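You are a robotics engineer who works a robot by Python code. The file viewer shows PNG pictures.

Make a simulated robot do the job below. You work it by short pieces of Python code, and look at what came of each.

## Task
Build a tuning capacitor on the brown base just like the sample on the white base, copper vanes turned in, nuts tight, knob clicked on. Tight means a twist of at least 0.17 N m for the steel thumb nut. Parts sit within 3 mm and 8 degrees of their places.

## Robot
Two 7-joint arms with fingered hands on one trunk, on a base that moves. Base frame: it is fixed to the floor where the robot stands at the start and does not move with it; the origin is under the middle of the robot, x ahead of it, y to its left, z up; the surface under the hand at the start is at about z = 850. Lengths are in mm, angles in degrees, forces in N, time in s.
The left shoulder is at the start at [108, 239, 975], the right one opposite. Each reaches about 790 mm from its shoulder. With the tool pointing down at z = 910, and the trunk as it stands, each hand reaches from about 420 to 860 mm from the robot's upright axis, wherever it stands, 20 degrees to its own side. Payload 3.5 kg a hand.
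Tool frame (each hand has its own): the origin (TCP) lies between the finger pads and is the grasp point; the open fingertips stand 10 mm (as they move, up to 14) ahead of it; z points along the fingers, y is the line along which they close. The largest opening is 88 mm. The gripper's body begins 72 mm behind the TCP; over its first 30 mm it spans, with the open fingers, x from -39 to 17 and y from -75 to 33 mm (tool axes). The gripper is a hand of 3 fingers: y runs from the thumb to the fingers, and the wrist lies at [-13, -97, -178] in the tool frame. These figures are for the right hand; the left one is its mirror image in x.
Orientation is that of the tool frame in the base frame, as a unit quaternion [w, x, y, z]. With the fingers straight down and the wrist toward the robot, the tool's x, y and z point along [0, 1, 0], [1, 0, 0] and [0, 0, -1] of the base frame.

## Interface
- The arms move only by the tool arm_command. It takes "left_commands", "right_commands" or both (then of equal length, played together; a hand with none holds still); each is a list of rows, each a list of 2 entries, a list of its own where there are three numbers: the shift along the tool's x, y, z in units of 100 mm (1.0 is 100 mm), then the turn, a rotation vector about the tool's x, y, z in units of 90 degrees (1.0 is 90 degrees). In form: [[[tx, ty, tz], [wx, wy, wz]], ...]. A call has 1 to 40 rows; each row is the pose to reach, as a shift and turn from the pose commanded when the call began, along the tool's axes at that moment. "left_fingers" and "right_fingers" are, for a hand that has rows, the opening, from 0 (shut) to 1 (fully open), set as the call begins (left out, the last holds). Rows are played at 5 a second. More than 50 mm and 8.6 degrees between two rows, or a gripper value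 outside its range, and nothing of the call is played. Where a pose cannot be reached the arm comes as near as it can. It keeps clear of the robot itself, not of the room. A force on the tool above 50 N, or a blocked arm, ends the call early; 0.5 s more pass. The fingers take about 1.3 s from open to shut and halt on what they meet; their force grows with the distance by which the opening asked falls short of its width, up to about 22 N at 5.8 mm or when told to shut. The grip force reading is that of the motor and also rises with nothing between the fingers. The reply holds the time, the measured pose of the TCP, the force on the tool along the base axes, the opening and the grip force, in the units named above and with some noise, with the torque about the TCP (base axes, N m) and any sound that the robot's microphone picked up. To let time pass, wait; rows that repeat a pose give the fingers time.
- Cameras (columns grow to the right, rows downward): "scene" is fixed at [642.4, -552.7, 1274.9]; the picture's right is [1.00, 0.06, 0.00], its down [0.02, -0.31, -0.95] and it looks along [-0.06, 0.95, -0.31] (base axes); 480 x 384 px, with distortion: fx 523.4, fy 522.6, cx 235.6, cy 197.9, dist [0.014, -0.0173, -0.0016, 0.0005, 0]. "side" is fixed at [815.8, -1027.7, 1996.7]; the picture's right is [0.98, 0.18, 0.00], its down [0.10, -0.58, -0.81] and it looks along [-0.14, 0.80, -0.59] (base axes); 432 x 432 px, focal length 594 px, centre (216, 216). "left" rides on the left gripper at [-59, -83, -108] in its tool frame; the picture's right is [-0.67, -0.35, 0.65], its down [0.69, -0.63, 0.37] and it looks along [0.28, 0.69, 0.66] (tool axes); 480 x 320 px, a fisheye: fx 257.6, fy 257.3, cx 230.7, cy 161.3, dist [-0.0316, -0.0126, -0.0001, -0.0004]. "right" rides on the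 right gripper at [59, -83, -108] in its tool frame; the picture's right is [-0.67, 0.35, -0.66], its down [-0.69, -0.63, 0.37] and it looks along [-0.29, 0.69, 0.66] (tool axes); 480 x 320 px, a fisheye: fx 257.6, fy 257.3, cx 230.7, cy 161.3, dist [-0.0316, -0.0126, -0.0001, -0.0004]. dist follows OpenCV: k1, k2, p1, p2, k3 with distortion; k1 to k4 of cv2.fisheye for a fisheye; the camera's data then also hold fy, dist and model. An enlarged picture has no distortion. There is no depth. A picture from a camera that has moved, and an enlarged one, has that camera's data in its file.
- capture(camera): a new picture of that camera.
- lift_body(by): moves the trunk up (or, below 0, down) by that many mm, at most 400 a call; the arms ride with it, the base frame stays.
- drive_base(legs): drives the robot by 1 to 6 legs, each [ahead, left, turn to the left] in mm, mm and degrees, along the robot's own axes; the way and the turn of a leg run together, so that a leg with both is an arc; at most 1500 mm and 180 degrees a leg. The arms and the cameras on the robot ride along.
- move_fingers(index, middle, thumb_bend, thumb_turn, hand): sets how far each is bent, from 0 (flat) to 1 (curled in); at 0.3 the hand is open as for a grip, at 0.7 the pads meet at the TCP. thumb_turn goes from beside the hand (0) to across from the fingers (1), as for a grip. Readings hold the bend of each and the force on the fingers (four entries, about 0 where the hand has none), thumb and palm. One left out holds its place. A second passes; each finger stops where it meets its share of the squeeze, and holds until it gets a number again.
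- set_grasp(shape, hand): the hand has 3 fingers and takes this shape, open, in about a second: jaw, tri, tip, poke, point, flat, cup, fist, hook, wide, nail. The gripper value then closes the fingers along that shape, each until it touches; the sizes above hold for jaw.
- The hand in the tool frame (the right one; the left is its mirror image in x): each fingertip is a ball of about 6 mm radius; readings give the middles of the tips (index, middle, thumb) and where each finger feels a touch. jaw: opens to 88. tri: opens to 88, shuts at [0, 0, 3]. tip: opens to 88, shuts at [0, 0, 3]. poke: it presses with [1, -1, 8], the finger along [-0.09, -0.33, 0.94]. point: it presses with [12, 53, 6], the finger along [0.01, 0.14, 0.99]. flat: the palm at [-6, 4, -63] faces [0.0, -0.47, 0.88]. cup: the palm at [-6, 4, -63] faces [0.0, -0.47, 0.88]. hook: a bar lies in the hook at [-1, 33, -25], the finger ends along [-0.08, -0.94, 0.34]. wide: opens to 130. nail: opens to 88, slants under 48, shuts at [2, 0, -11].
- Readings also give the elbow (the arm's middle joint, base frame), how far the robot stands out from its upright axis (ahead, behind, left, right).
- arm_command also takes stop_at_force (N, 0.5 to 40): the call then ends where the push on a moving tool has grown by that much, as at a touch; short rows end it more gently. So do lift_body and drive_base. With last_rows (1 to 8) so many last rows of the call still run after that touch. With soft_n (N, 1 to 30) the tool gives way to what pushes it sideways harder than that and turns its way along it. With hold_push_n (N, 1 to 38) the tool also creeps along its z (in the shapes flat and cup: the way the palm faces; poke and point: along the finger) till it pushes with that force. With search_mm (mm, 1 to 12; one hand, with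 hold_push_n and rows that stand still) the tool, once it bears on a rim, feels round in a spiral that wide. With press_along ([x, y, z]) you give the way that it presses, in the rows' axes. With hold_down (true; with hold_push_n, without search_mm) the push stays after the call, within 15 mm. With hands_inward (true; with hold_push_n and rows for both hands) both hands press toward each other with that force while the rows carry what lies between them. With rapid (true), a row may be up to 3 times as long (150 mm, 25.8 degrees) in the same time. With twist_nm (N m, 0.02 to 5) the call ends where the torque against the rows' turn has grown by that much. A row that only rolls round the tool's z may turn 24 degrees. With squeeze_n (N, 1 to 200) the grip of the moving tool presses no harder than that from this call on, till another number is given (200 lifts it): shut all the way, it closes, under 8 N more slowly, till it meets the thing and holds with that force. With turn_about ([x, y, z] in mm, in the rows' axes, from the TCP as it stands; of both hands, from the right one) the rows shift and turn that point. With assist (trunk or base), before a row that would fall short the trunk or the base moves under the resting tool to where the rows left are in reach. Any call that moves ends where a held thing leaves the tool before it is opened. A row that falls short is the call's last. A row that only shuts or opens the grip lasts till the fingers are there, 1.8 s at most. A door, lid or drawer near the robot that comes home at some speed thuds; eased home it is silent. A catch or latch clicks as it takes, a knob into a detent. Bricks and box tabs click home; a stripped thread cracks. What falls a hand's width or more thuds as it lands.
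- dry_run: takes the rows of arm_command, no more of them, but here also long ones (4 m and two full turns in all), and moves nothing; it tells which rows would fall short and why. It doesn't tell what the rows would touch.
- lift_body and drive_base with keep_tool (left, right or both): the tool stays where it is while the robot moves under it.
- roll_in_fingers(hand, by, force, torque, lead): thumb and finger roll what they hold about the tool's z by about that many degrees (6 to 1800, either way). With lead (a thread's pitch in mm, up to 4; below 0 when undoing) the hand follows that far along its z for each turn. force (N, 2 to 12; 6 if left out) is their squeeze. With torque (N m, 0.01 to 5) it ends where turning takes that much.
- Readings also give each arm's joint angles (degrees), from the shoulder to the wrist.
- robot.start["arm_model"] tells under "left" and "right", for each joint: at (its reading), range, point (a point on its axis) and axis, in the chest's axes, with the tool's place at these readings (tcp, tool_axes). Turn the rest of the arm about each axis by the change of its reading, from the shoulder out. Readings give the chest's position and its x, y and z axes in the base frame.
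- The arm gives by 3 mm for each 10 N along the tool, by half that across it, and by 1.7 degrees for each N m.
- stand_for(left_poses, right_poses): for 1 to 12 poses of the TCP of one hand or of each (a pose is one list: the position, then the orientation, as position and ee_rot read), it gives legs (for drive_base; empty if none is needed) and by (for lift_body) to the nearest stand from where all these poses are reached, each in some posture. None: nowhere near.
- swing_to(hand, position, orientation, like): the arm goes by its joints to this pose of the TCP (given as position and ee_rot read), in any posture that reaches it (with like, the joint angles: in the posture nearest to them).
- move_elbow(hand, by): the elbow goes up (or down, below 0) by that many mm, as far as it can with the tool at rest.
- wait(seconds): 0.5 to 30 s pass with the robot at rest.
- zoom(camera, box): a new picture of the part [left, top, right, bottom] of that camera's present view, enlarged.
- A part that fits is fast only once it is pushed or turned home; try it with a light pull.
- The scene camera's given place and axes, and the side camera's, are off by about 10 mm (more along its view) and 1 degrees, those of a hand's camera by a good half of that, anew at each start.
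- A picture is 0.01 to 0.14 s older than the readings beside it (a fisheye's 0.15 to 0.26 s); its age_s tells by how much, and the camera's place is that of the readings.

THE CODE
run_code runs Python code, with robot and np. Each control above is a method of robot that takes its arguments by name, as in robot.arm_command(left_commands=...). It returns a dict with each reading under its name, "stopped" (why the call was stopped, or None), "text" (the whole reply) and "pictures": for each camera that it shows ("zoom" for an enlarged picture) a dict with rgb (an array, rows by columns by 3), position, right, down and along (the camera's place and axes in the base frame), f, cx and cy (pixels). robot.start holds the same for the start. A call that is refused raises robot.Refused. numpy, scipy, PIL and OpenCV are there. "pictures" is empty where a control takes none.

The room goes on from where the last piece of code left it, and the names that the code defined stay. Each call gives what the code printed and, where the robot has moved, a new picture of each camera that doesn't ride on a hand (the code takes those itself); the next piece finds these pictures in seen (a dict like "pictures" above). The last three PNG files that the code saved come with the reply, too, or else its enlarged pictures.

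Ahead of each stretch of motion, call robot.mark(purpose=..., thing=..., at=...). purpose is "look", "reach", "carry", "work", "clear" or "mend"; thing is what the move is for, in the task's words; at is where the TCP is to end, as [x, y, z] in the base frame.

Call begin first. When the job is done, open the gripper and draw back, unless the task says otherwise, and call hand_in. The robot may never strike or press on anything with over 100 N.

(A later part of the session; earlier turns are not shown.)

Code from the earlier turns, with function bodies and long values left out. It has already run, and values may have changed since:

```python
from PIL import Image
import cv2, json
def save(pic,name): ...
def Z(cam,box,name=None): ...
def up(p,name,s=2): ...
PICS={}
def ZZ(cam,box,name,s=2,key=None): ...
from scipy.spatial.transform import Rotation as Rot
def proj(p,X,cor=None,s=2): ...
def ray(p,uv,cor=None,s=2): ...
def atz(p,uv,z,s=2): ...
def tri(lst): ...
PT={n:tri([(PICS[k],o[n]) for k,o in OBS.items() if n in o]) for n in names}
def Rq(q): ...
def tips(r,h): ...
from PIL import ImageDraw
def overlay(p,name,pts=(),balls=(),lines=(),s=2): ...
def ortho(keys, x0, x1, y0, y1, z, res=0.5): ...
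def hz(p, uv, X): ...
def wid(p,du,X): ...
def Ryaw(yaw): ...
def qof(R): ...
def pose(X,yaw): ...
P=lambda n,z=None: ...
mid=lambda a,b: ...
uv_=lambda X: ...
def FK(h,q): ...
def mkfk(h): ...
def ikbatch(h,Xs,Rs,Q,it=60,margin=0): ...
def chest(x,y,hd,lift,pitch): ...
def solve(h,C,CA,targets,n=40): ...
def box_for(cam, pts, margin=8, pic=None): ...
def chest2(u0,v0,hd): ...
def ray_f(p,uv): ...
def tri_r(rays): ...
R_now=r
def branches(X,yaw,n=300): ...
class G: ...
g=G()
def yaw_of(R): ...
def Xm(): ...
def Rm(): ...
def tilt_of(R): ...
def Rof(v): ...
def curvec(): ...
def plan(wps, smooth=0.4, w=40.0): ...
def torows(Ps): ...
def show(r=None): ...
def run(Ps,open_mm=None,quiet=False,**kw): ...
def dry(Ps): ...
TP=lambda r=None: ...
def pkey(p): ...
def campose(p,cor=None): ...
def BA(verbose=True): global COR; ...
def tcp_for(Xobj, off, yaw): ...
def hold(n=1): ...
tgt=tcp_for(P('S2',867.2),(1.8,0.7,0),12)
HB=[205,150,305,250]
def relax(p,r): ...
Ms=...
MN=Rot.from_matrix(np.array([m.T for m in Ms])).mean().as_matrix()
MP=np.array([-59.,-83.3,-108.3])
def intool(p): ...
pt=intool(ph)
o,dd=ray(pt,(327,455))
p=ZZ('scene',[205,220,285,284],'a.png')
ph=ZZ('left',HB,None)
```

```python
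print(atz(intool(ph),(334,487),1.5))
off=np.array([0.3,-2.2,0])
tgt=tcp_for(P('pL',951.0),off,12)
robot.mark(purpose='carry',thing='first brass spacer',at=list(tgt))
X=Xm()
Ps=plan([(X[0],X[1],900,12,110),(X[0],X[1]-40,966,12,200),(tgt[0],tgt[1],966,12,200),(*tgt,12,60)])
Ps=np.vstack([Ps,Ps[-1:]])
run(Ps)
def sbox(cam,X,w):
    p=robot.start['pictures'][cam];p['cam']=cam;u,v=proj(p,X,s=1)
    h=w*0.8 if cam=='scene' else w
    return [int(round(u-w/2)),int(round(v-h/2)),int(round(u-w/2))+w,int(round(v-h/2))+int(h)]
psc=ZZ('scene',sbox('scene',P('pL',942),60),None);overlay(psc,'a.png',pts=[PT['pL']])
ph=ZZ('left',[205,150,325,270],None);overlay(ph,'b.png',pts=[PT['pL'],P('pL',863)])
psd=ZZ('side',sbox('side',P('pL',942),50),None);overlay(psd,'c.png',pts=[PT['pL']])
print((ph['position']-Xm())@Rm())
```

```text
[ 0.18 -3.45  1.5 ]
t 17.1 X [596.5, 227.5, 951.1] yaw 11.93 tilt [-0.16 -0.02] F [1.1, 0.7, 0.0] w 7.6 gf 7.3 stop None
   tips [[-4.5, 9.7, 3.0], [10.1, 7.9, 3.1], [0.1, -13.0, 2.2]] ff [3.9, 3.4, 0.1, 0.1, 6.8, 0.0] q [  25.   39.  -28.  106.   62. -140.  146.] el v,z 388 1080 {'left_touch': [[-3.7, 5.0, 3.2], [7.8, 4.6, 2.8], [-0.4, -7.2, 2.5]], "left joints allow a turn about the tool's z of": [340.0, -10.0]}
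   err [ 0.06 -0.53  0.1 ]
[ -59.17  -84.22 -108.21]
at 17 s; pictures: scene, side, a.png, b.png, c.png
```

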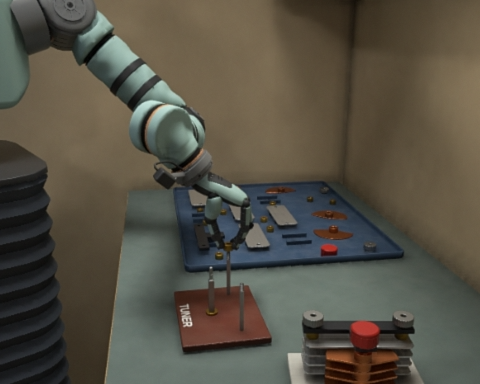

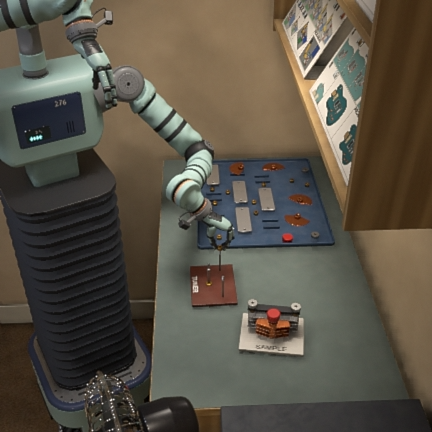

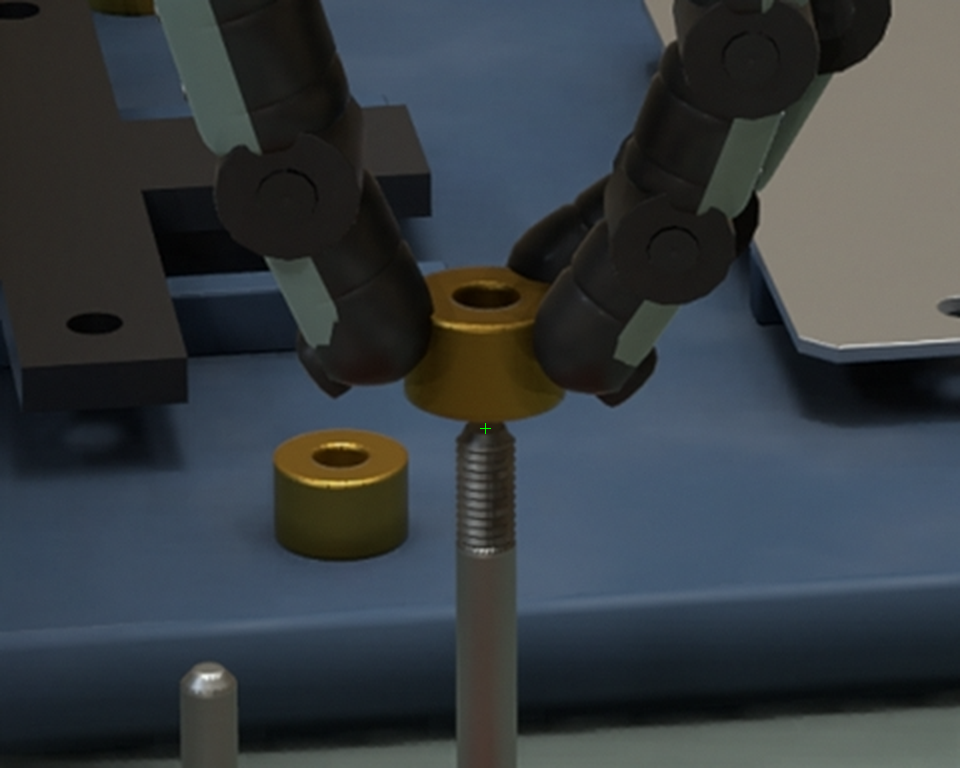

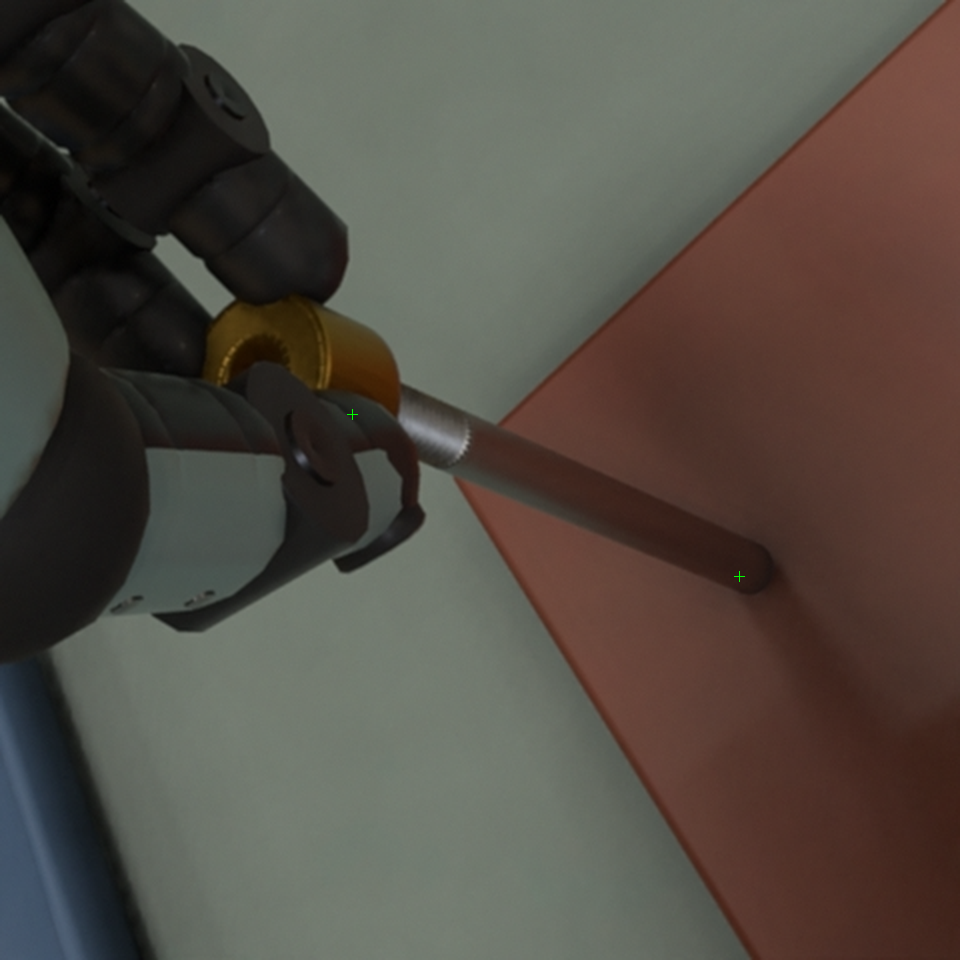

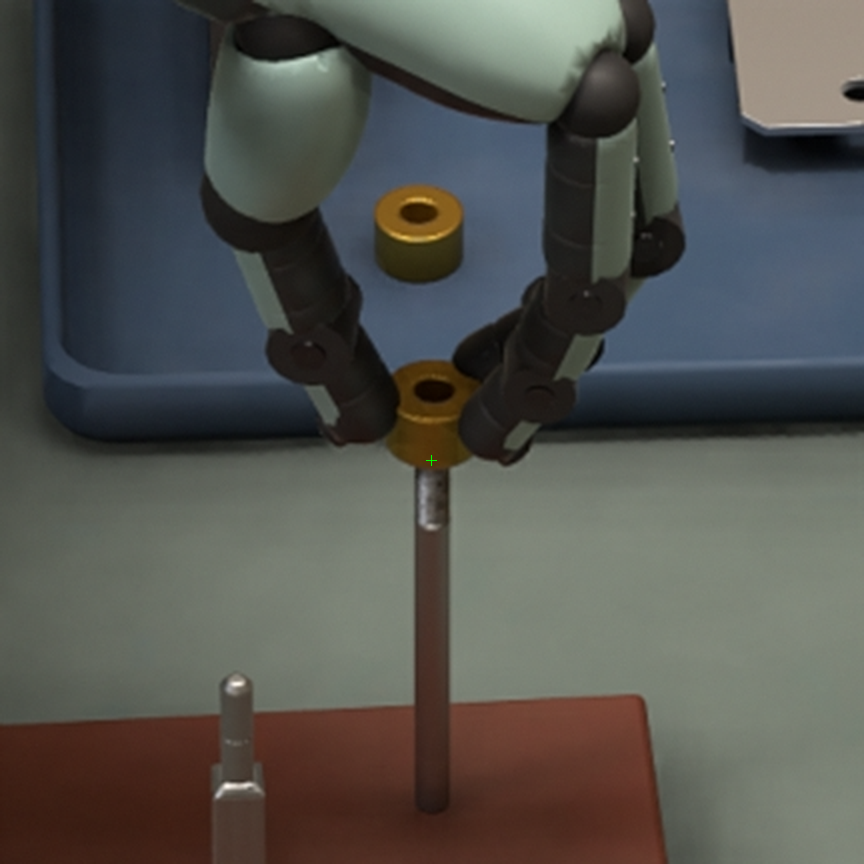

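```python
def inworld(p,r=None):
    # hand picture placed by the TCP reading and the fixed mount
    r=r or g.r;R=Rq(r['left_ee_rot']);q={k:v for k,v in p.items() if k!='_R'};M=R@MN
    q.update(position=np.array(r['left_position'])+R@MP,right=M[:,0],down=M[:,1],along=M[:,2]);return q
def latdir(p,X0):
    o,_=campose(p);w=np.array(X0,float)-o;w[2]=0;w/=np.linalg.norm(w);return np.array([w[1],-w[0],0]),w
def rect(p,X0,hw,z0,z1,res=0.08):
    e,w=latdir(p,X0);s=np.arange(-hw,hw+1e-6,res);z=np.arange(z1,z0,-res)
    Pp=np.array([X0[0],X0[1],0])+s[None,:,None]*e+z[:,None,None]*np.array([0,0,1.])
    uv=(proj(p,Pp,s=1)-0.5).astype(np.float32)
    return cv2.remap(p['rgb'],uv[...,0],uv[...,1],cv2.INTER_CUBIC),s,z
def rectshow(ps,X0,hw,z0,z1,name,marks=(-8,-3,0,3,8),res=0.06,gam=0.7):
    ims=[]
    for p in ps:
        a,s,z=rect(p,X0,hw,z0,z1,res);a=(255*(a/255.)**gam).astype(np.uint8);im=Image.fromarray(a);d=ImageDraw.Draw(im)
        for m in marks:
            u=(m+hw)/res
            for v in range(0,im.height,16): d.line([u,v,u,v+3],fill=(0,255,0))
        for zz in range(int(np.ceil(z0/5)*5),int(z1),5): d.text((2,(z1-zz)/res-5),'-%d'%zz,fill=(255,255,255))
        ims.append(np.array(im))
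    Image.fromarray(np.hstack(ims)).save(name)
def edges(p,X0,za,zb,near,win=1.5,hw=20):
    a,s,z=rect(p,X0,hw,za,zb,0.04);m=np.sqrt(a.astype(float)).mean(0);m=cv2.GaussianBlur(m[None],(0,0),2)[0]
    gr=np.linalg.norm(np.gradient(m,axis=0),axis=1);out=[]
    for n in near:
        i=np.where(abs(s-n)<win)[0];out.append(s[i[gr[i].argmax()]])
    return np.array(out)
pw=inworld(ph)
rectshow([psc,pw],PT['pL'],15,915,958,'a.png')
print(edges(psc,PT['pL'],917,922,[-3,3]),edges(pw,PT['pL'],908,915,[-3,3]))
```

```text
[-2.96  2.92] [-4.28  4.48]
at 17 s; pictures: a.png
```

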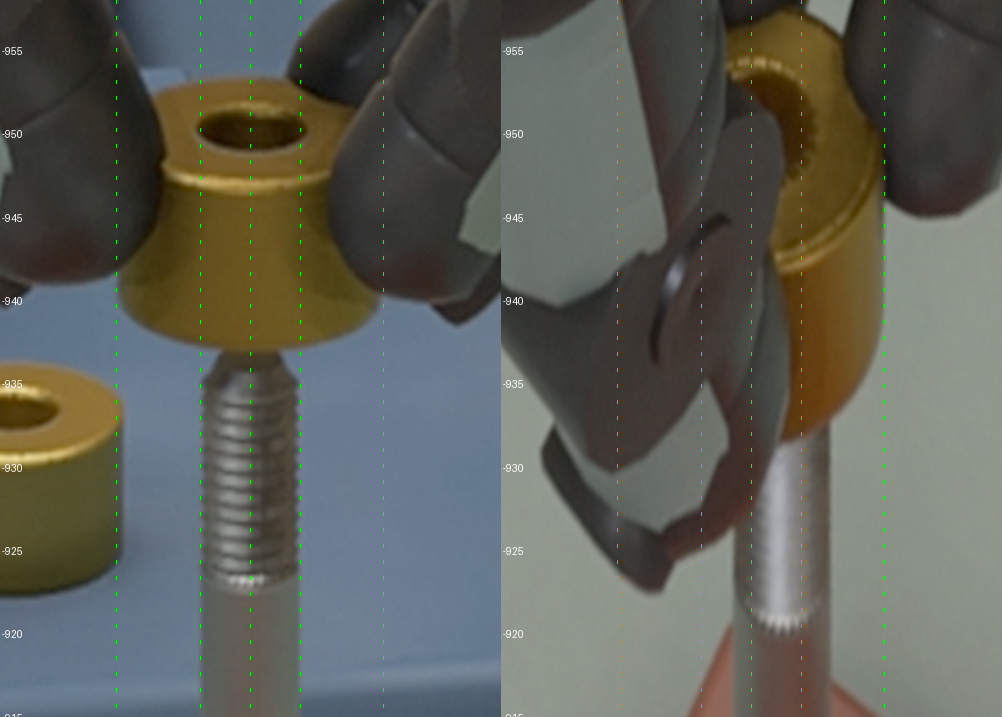

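```python
Xs=tri([(psc,(486,296)),(psd,(434,390))]);print(Xs,Xs-PT['pL'],'in tool',(Xs-Xm())@Rm())
rectshow([psc,psd,pw],PT['pL'],11,915,958,'a.png')
print(latdir(psc,PT['pL']),latdir(pw,PT['pL']))
print(edges(pw,PT['pL'],908,915,[-1,4.7]),edges(pw,PT['pL'],880,890,[-1,4.7]),edges(pw,PT['pL'],941,944,[8]))
print(robot.dry_run(left_commands=[[[0,0,0],[0,0,0]]])['text'],TP())
overlay(psc,'b.png',balls=[(t,6) for t in TP()])
ph2=ZZ('left',[200,90,480,320],None);overlay(inworld(ph2),'c.png',pts=[PT['pL'],P('pL',863),PT['sh'],PT['pR'],P('pR',863),P('sh',867)])
```

```text
[594.2  229.77 949.49] [-0.02  1.9  13.19] in tool [ 2.7  -1.78  1.6 ]
(array([1.  , 0.07, 0.  ]), array([-0.07,  1.  ,  0.  ])) (array([ 0.7 , -0.71,  0.  ]), array([0.71, 0.7 , 0.  ]))
[-1.04  4.72] [-1.12  4.72] [7.96]
every row is in reach
left fingertips at the last pose, as now bent (base frame): [[606.0, 224.0, 947.0], [602.0, 239.0, 947.0], [583.0, 225.0, 948.0]] [[606.92 225.09 948.11]
 [602.14 239.01 947.97]
 [583.76 224.9  948.9 ]]
at 17 s; pictures: scene, side, a.png, b.png, c.png
```

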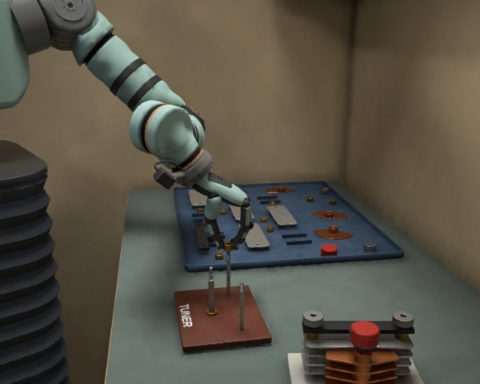

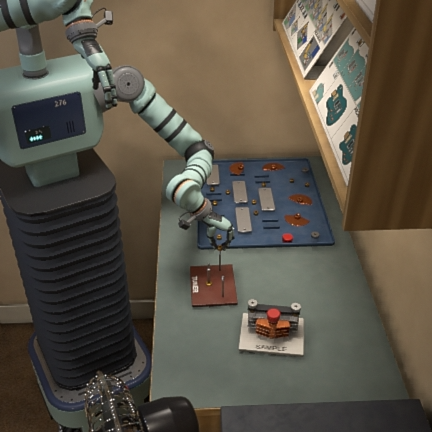

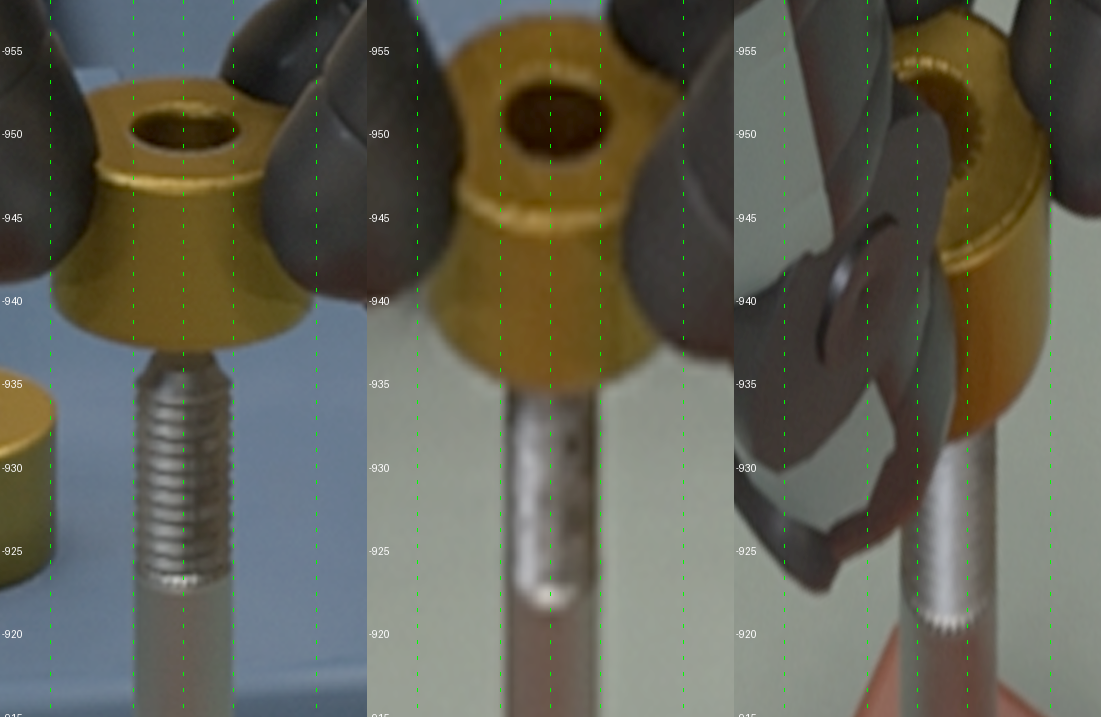

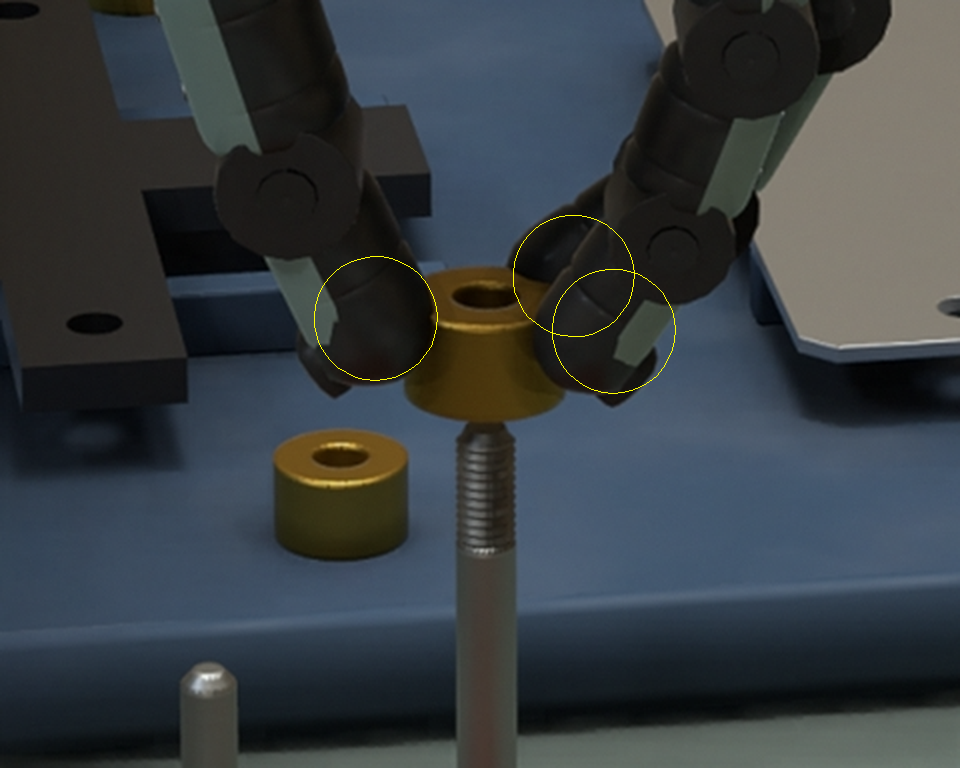

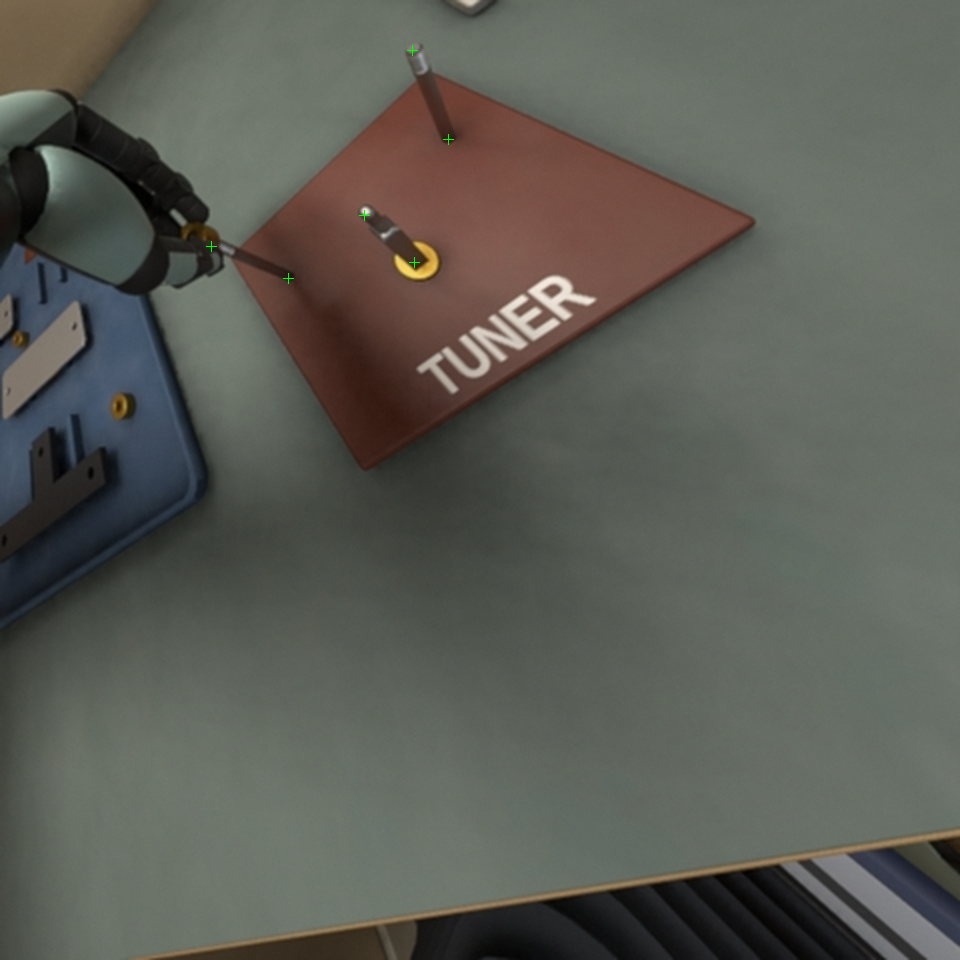

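```python
def solve2(pa,sa,pb,sb,X0):
    A=np.array([latdir(pa,X0)[0][:2],latdir(pb,X0)[0][:2]]);return np.append(np.linalg.solve(A,[sa,sb]),0)
dxy=solve2(psc,0,pw,1.78,PT['pL']);print(dxy)
X=Xm()+dxy
robot.mark(purpose='carry',thing='first brass spacer',at=[X[0],X[1],877])
Ps=plan([(X[0],X[1],X[2]-1,None,10),(X[0],X[1],X[2]-8,None,12),(X[0],X[1],877,None,25)],smooth=0.2)
run(Ps,stop_at_force=4)
psc=ZZ('scene',sbox('scene',P('pL',905),90),'a.png')
ph=ZZ('left',HB,'b.png')
```

```text
[ 0.17 -2.32  0.  ]
t 21.2 X [596.1, 224.4, 877.6] yaw 12.02 tilt [-0.16 -0.02] F [-0.7, 0.7, -0.6] w 7.6 gf 6.7 stop None
   tips [[-5.1, 8.2, 2.7], [10.1, 7.9, 3.1], [0.1, -13.0, 2.2]] ff [3.9, 3.7, 0.0, 0.0, 7.1, 0.0] q [  25.   39.  -38.   96.   49. -120.  141.] el v,z 389 1077 {'left_touch': [[-3.3, 5.3, 3.0], [8.1, 4.8, 2.6], [1.1, -7.7, 3.4]], "left joints allow a turn about the tool's z of": [90.0, -80.0]}
   err [-0.57 -0.78  0.6 ]
at 21 s; pictures: scene, side, a.png, b.png
```

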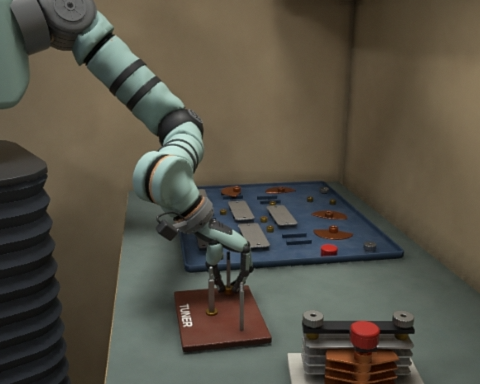

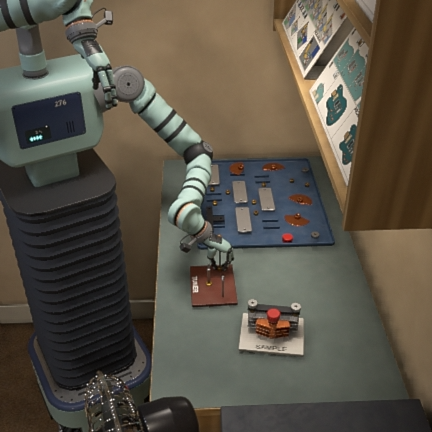

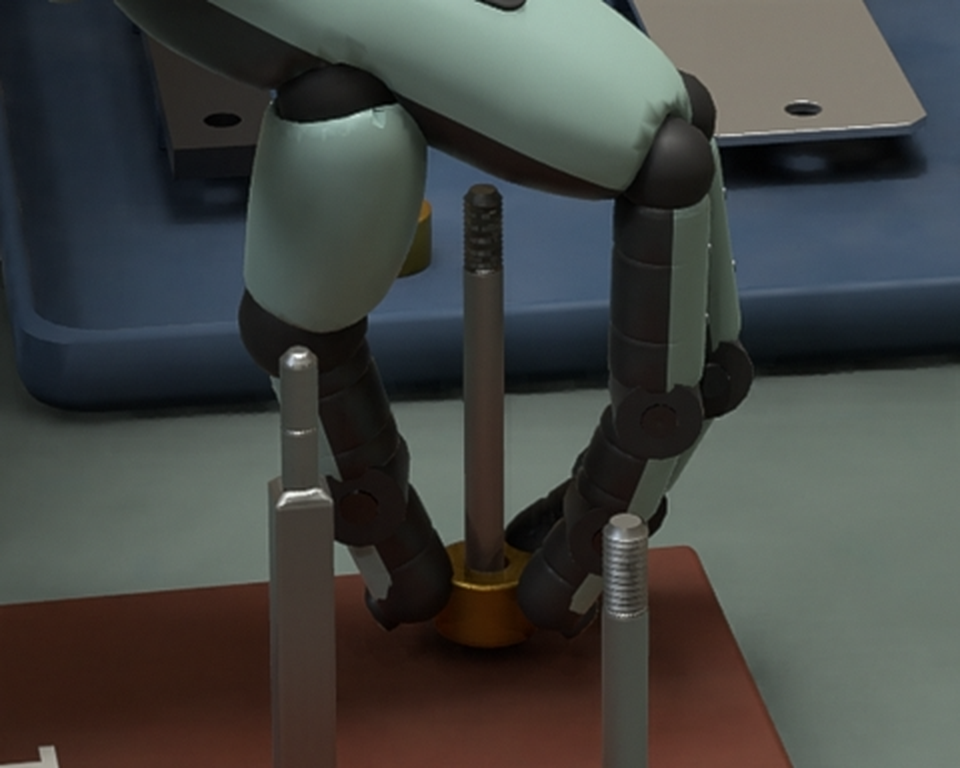

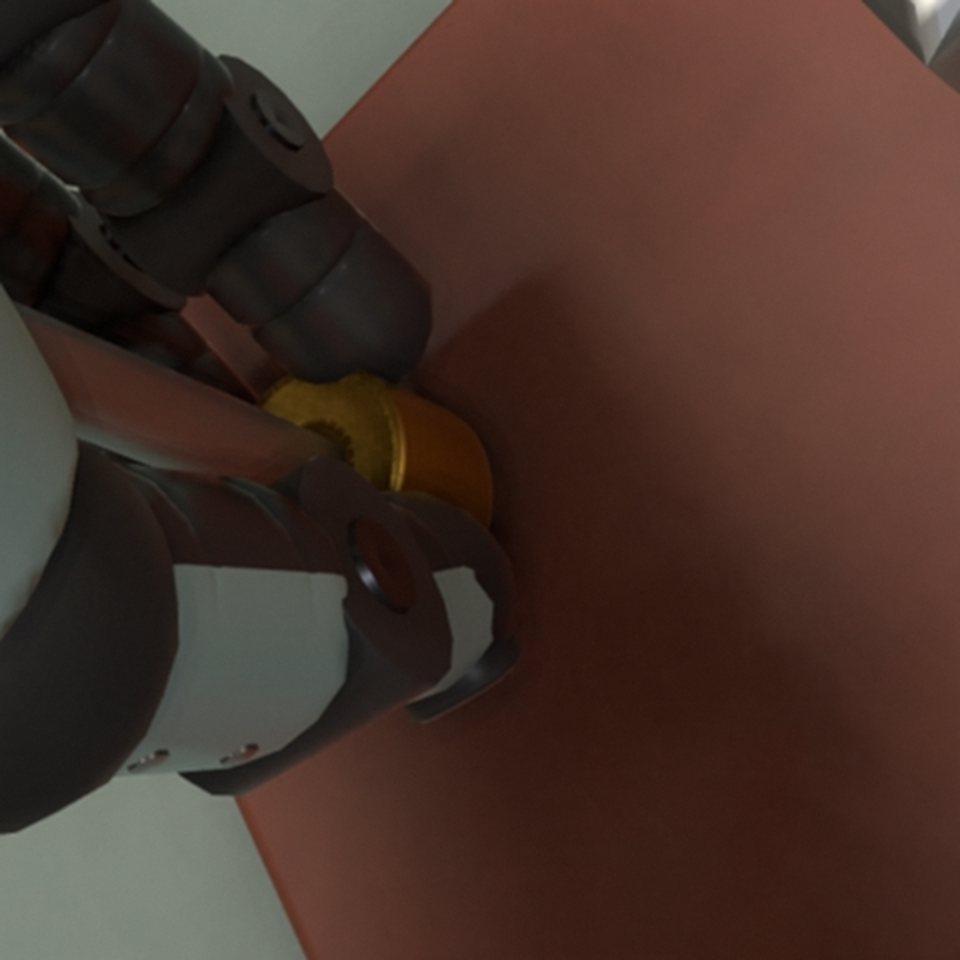

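```python
def path_leave(tgt,yaw,ztop=975,zapp=None,v=220,vup=130):
    X=Xm();zapp=zapp or tgt[2]+45
    d=np.array(tgt[:2])-X[:2];L=np.linalg.norm(d);e=d/L
    a=X[:2]+e*min(90,L*0.45)
    y0=yaw_of(g.Rc)
    return plan([(X[0],X[1],ztop,None,vup),(a[0],a[1],ztop,y0+(yaw-y0)*min(90,L*.45)/L,v),(tgt[0],tgt[1],zapp,yaw,v),(tgt[0],tgt[1],tgt[2]+8,yaw,90),(*tgt,yaw,35)])
def pre(Ps,n=1): return np.vstack([hold(n),Ps])
def post(Ps,n=1): return np.vstack([Ps]+[Ps[-1:]]*n)
SOFF=(2.3,-1.5,0)
tgt=tcp_for(P('S1',866.6),SOFF,12)
Ps=pre(path_leave(tgt,12));print(Ps[:,:4])
robot.mark(purpose='clear',thing='first brass spacer',at=list(Xm()))
run(hold(1),open_mm=27)
robot.mark(purpose='reach',thing='second brass spacer',at=list(tgt))
run(path_leave(tgt,12))
psc=ZZ('scene',sbox('scene',P('S1',870),70),None);overlay(psc,'a.png',balls=[(t,6) for t in TP()])
ph=ZZ('left',HB,'b.png')
psc=ZZ('scene',sbox('scene',P('pL',885),70),'c.png')
```

```text
[[596.1  224.4  877.6   12.  ]
 [596.1  224.4  884.38  12.  ]
 [596.1  224.4  903.48  12.  ]
 [596.1  224.4  929.36  12.  ]
 [595.94 225.24 954.74  12.  ]
 [592.93 241.36 970.92  12.  ]
 [586.32 276.67 972.03  12.  ]
 [579.16 314.9  957.22  12.  ]
 [572.73 349.24 932.28  12.  ]
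 [568.62 371.25 909.14  12.  ]
 [567.54 377.   889.97  12.  ]
 [567.54 377.   875.69  12.  ]
 [567.54 377.   868.42  12.  ]
 [567.54 377.   866.6   12.  ]]
t 22.6 X [596.2, 224.6, 877.6] yaw 12.02 tilt [-0.16 -0.02] F [-1.0, -0.1, -0.2] w 25.0 gf 0.1 stop None
   tips [[-5.1, 20.4, 4.1], [10.2, 20.4, 4.1], [-0.1, -21.3, 2.6]] ff [0.0, 0.1, 0.1, 0.0, 0.1, 0.0] q [  25.   39.  -38.   96.   49. -120.  141.] el v,z 389 1077 {'left_mean force': [0.0, 0.17, 0.12], 'right_mean force': [0.14, -0.02, -0.12], "left joints allow a turn about the tool's z of": [90.0, -80.0]}
   err [0.1 0.2 0. ]
t 25.6 X [568.0, 375.6, 864.2] yaw 12.02 tilt [-0.16 -0.02] F [-0.8, 0.0, 0.4] w 25.2 gf 0.0 stop None
   tips [[-5.1, 20.4, 4.1], [10.1, 19.2, 4.2], [-0.1, -21.3, 2.6]] ff [0.1, 1.0, 0.0, 0.0, 0.1, 0.1] q [  -2.   53.  -29.  118.   43. -112.  140.] el v,z 540 1098 {'left_touch': [None, [5.6, 17.6, 9.9], None], "left joints allow a turn about the tool's z of": [350.0, -90.0]}
   err [ 0.46 -1.4  -2.4 ]
at 26 s; pictures: scene, side, a.png, b.png, c.png
```

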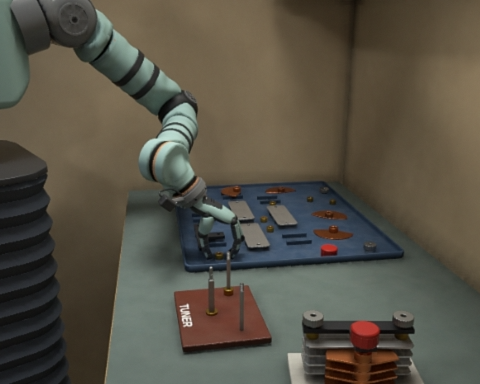

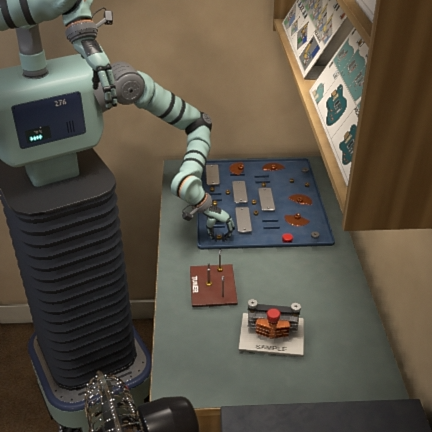

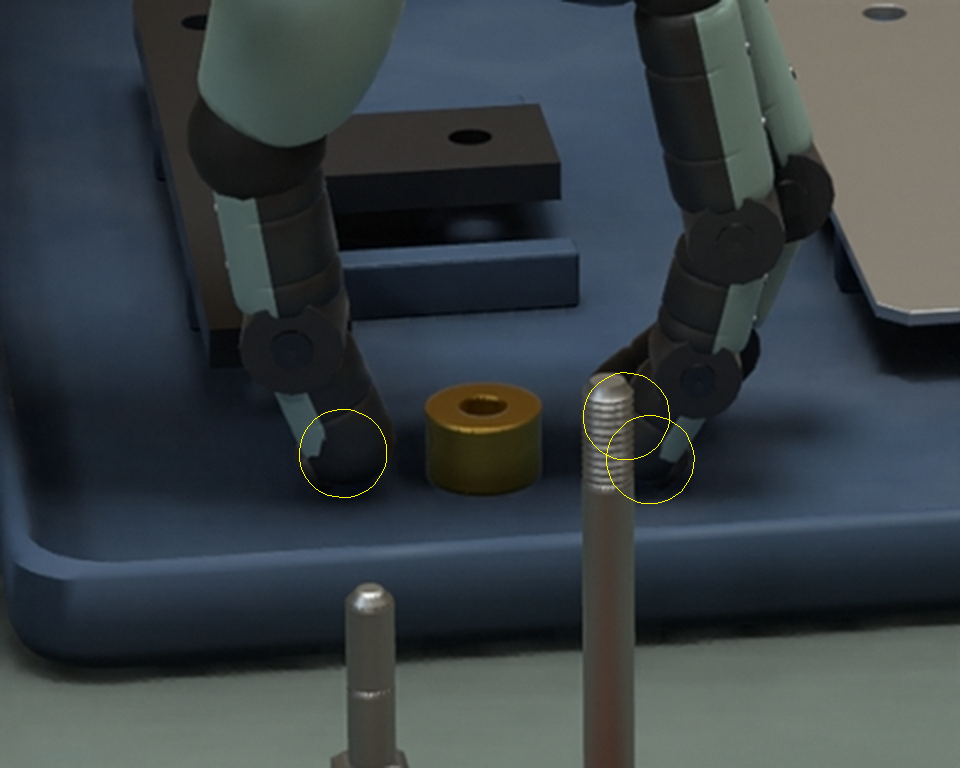

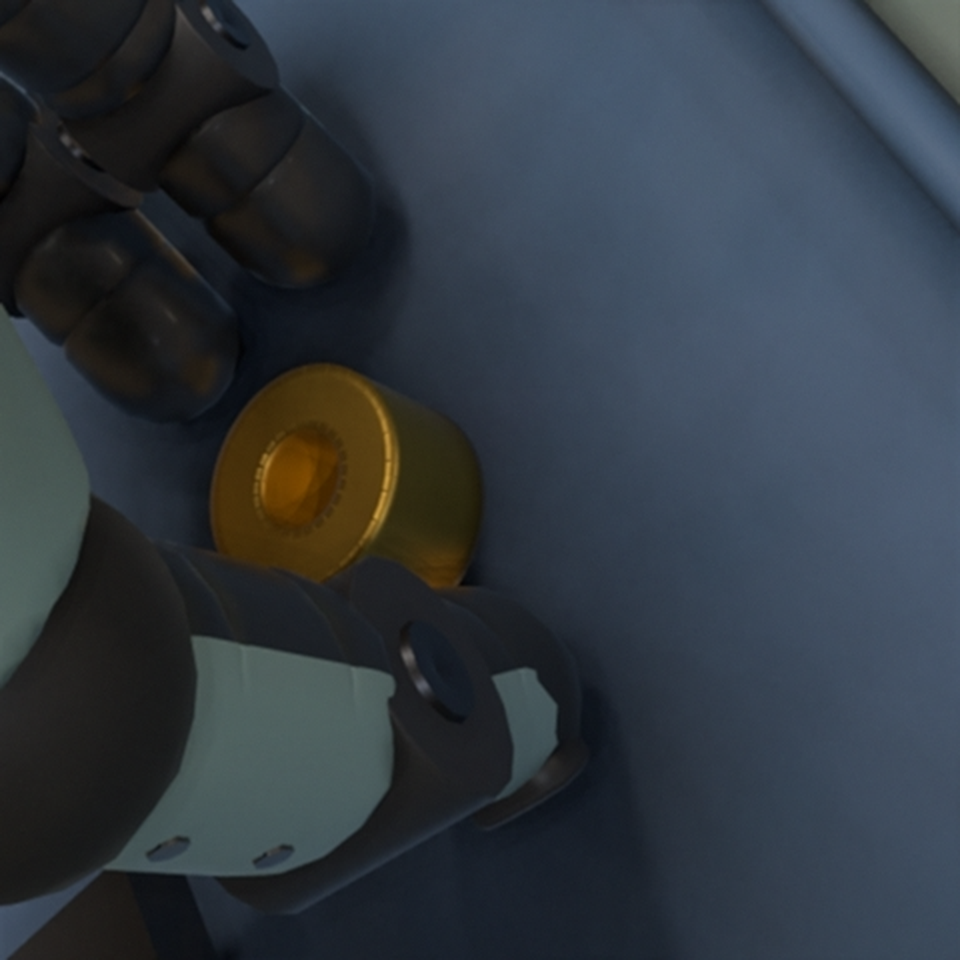

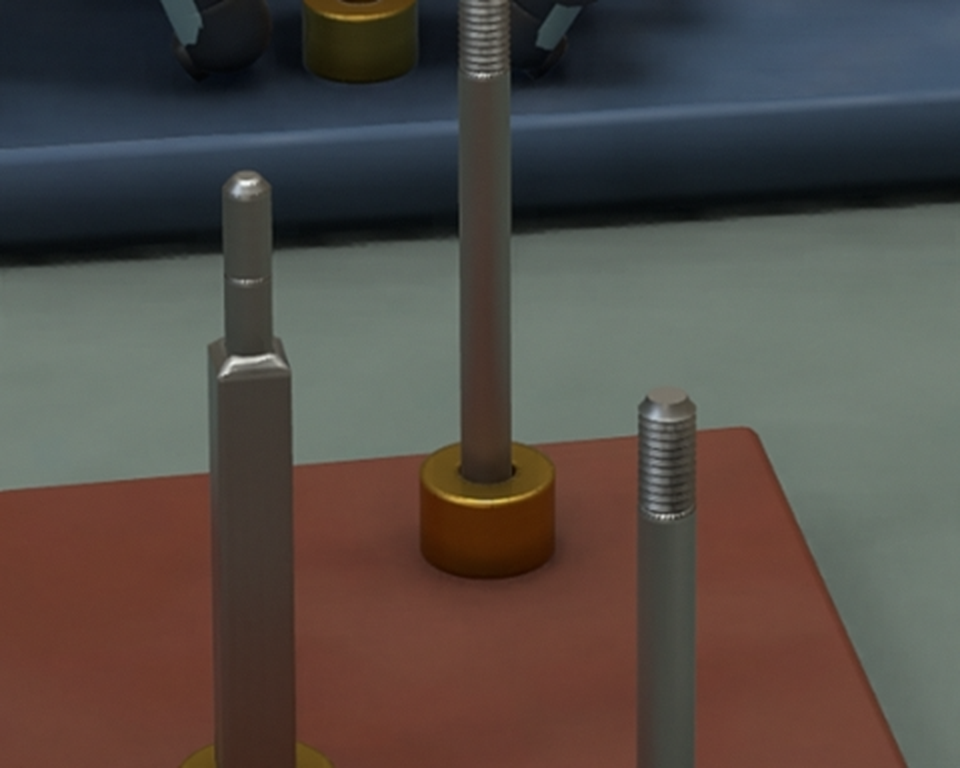

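```python
g.Xc=np.array([567.97,377.2,865.7]);g.n=[]
def Xr(): return np.array(g.r['left_position'])
def Xm(): return g.Xc.copy()
def run(Ps,open_mm=None,quiet=False,**kw):
    rows=torows(Ps)
    if open_mm is not None: kw['left_fingers']=float(np.clip(open_mm/88.,0,1))
    r=robot.arm_command(left_commands=rows,**kw);g.r=r;g.log.append(r['text'])
    if r['stopped'] is None and 'hold_push_n' not in kw and 'soft_n' not in kw:
        g.Rc=Rof(Ps[-1]);g.Xc=Ps[-1][:3].copy();g.n.append(Xr()-g.Xc)
    else:
        g.Xc=Xr()
        if not all(np.allclose(Rof(v),g.Rc,atol=1e-3) for v in Ps): g.Rc=Rm()
    if not quiet: show(); print('   cmd',g.Xc,'reading-cmd',Xr()-Ps[-1][:3])
    return r
def inworld(p,X=None,R=None):
    X=g.Xc if X is None else X;R=g.Rc if R is None else R
    q={k:v for k,v in p.items() if k!='_R'};M=R@MN
    q.update(position=X+R@MP,right=M[:,0],down=M[:,1],along=M[:,2]);return q
TP=lambda:g.Xc+np.array(g.r['left_fingertips'])@g.Rc.T
def path_carry(tgt,yaw,ztop=968,v=220,zlift=35):
    X=Xm();d=np.array(tgt[:2])-X[:2];L=np.linalg.norm(d);e=d/L;y0=yaw_of(g.Rc)
    f=min(0.5,max(0.1,(L-130)/L));a=X[:2]+d*f
    return post(plan([(X[0],X[1],X[2]+zlift,None,100),(a[0],a[1],ztop,y0+(yaw-y0)*f,v),(tgt[0],tgt[1],ztop,yaw,v*0.9),(*tgt,yaw,55)]))
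SOFF=(3.3,-1.5,0)
def look_post(n,r_obj=7.95,zo=(941,944),zp=(905,913),name='a.png'):
    X0=PT[n]
    psc=ZZ('scene',sbox('scene',P(n,940),60),None);psd=ZZ('side',sbox('side',P(n,942),50),None);pw=inworld(ZZ('left',[205,150,325,270],None))
    rectshow([psc,psd,pw],X0,12,915,958,name)
    return psc,psd,pw
robot.mark(purpose='reach',thing='second brass spacer',at=list(Xm()))
run(hold(1),open_mm=0,squeeze_n=10)
tgt=tcp_for(P('pR',950),SOFF,12)
robot.mark(purpose='carry',thing='second brass spacer',at=list(tgt))
# pass behind the left post, not over it, at a safe height
Ps=path_carry(tgt,12);print(Ps[:,:3]);print(dry(Ps))
run(Ps)
psc,psd,pw=look_post('pR')
print(edges(psc,PT['pR'],917,922,[-3,3]),edges(pw,PT['pR'],905,913,[-3,3],win=2.8),edges(pw,PT['pR'],941,944,[8],win=3))
```

```text
t 26.5 X [568.0, 375.4, 864.4] yaw 12.02 tilt [-0.16 -0.02] F [0.5, -0.2, 0.5] w 7.4 gf 5.4 stop None
   tips [[-5.7, 8.4, 3.8], [8.7, 10.6, 3.7], [0.1, -13.8, 3.1]] ff [1.1, 0.7, 0.1, 0.1, 2.0, 0.0] q [  -2.   53.  -29.  118.   43. -112.  140.] el v,z 540 1098 {'left_mean force': [0.1, 0.36, 1.27], 'left_touch': [[-1.9, 5.4, 3.8], [6.4, 5.2, 4.3], [-1.1, -9.4, 4.8]], 'right_mean force': [0.18, -0.2, -0.09], "left joints allow a turn about the tool's z of": [350.0, -90.0]}
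   cmd [567.97 377.2  865.7 ] reading-cmd [ 0.03 -1.8  -1.3 ]
[[567.97 377.2  870.49]
 [568.   377.06 883.97]
 [570.24 366.49 902.27]
 [576.03 339.25 920.6 ]
 [583.45 304.26 938.95]
 [590.88 269.25 956.35]
 [598.35 234.07 966.25]
 [605.85 198.72 968.  ]
 [613.37 163.33 968.  ]
 [619.62 133.88 966.31]
 [622.33 121.09 959.89]
 [622.45 120.54 952.63]
 [622.45 120.54 950.  ]
 [622.45 120.54 950.  ]]
every row is in reach
left fingertips at the last pose, as now bent (base frame): [[631.0, 117.0, 945.0], [631.0, 132.0, 945.0], [608.0, 118.0, 946.0]]
t 29.7 X [623.1, 120.4, 949.1] yaw 12.02 tilt [-0.16 -0.02] F [0.5, -0.6, 0.4] w 6.7 gf 7.2 stop None
   tips [[-4.5, 7.7, 3.4], [10.2, 10.2, 4.3], [0.5, -11.3, 2.5]] ff [2.3, 5.5, 0.0, 0.0, 7.4, 0.1] q [  43.   29.  -35.   79.   54. -127.  137.] el v,z 288 1112 {'left_touch': [[-2.6, 4.0, 3.0], [8.0, 6.3, 4.7], [0.8, -7.0, 2.9]], "left joints allow a turn about the tool's z of": [160.0, -50.0]}
   cmd [622.45 120.54 950.  ] reading-cmd [ 0.65 -0.14 -0.9 ]
[-3.    2.92] [-0.36  5.48] [8.32]
at 30 s; pictures: scene, side, a.png
```

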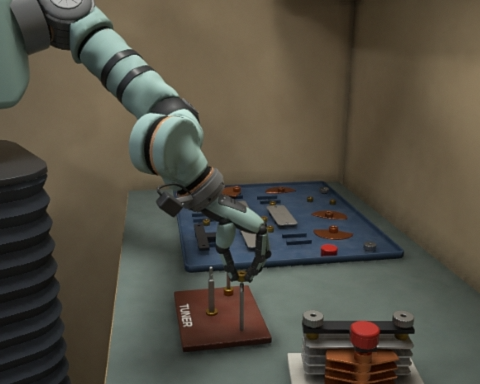

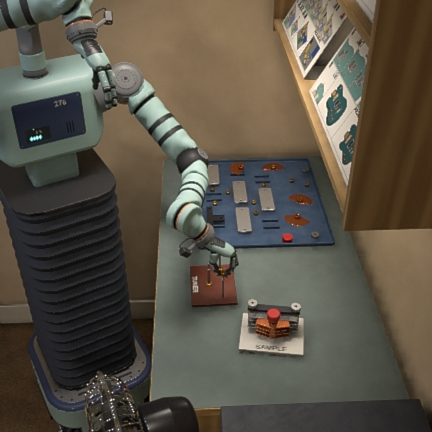

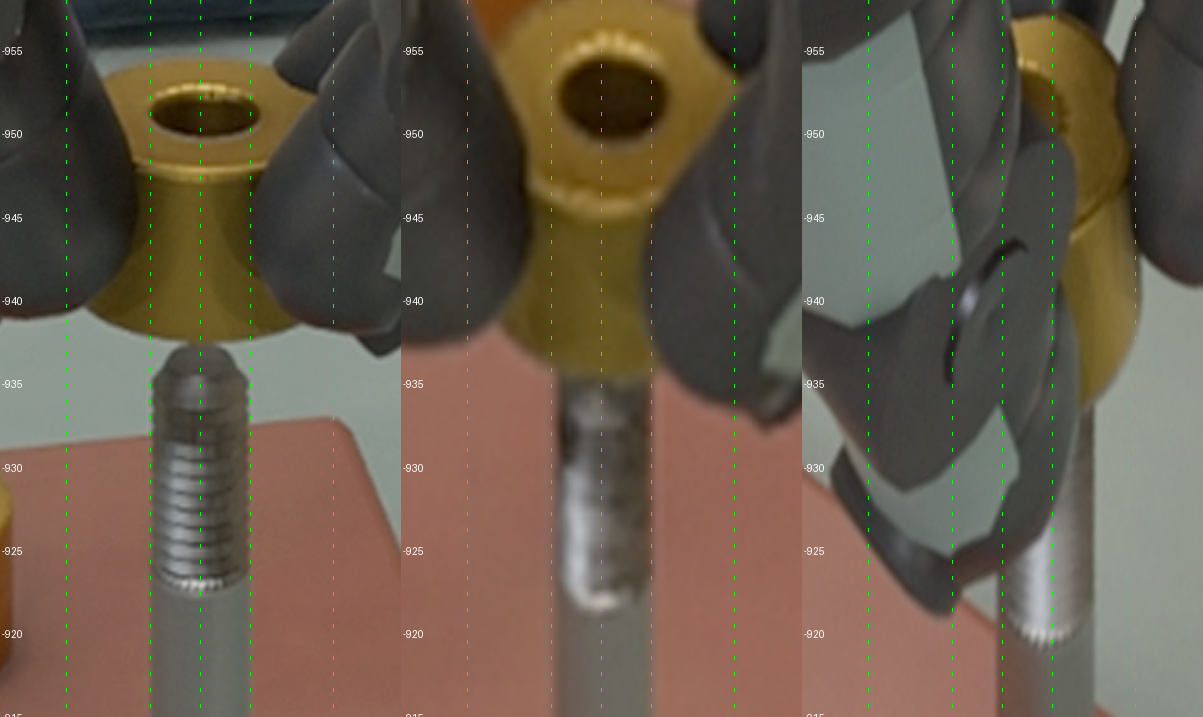

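```python
def insert(dxy,zend,force=4,dz1=1,slow=9,dyaw=0):
    X=Xm()+dxy;y=yaw_of(g.Rc)+dyaw
    Ps=plan([(X[0],X[1],X[2]-dz1,y,10),(X[0],X[1],X[2]-slow,None,12),(X[0],X[1],zend,None,25)],smooth=0.2)
    return run(Ps,stop_at_force=force)
dxy=solve2(psc,-0.3,pw,2.0,PT['pR']);print(dxy)
robot.mark(purpose='carry',thing='second brass spacer',at=list(Xm()+dxy)[:2]+[875.5])
insert(dxy,875.5)
psc=ZZ('scene',sbox('scene',P('pR',900),90),'a.png')
ph=ZZ('left',[205,150,325,270],'b.png')
```

```text
[-0.16 -3.02  0.  ]
t 34.2 X [621.2, 118.1, 875.4] yaw 11.93 tilt [-0.16 -0.02] F [1.2, 1.3, 1.0] w 6.0 gf 7.0 stop None
   tips [[-4.5, 7.7, 3.4], [9.4, 9.6, 3.6], [0.5, -11.3, 2.5]] ff [2.3, 6.4, 0.0, 0.1, 6.9, 0.0] q [  43.   26.  -43.   66.   45. -108.  133.] el v,z 279 1100 {'left_touch': [[-1.9, 4.0, 3.4], [8.1, 6.7, 3.7], [0.8, -7.3, 3.2]], "left joints allow a turn about the tool's z of": [80.0, -40.0]}
   cmd [622.29 117.52 875.5 ] reading-cmd [-1.09  0.58 -0.1 ]
at 34 s; pictures: scene, side, a.png, b.png
```

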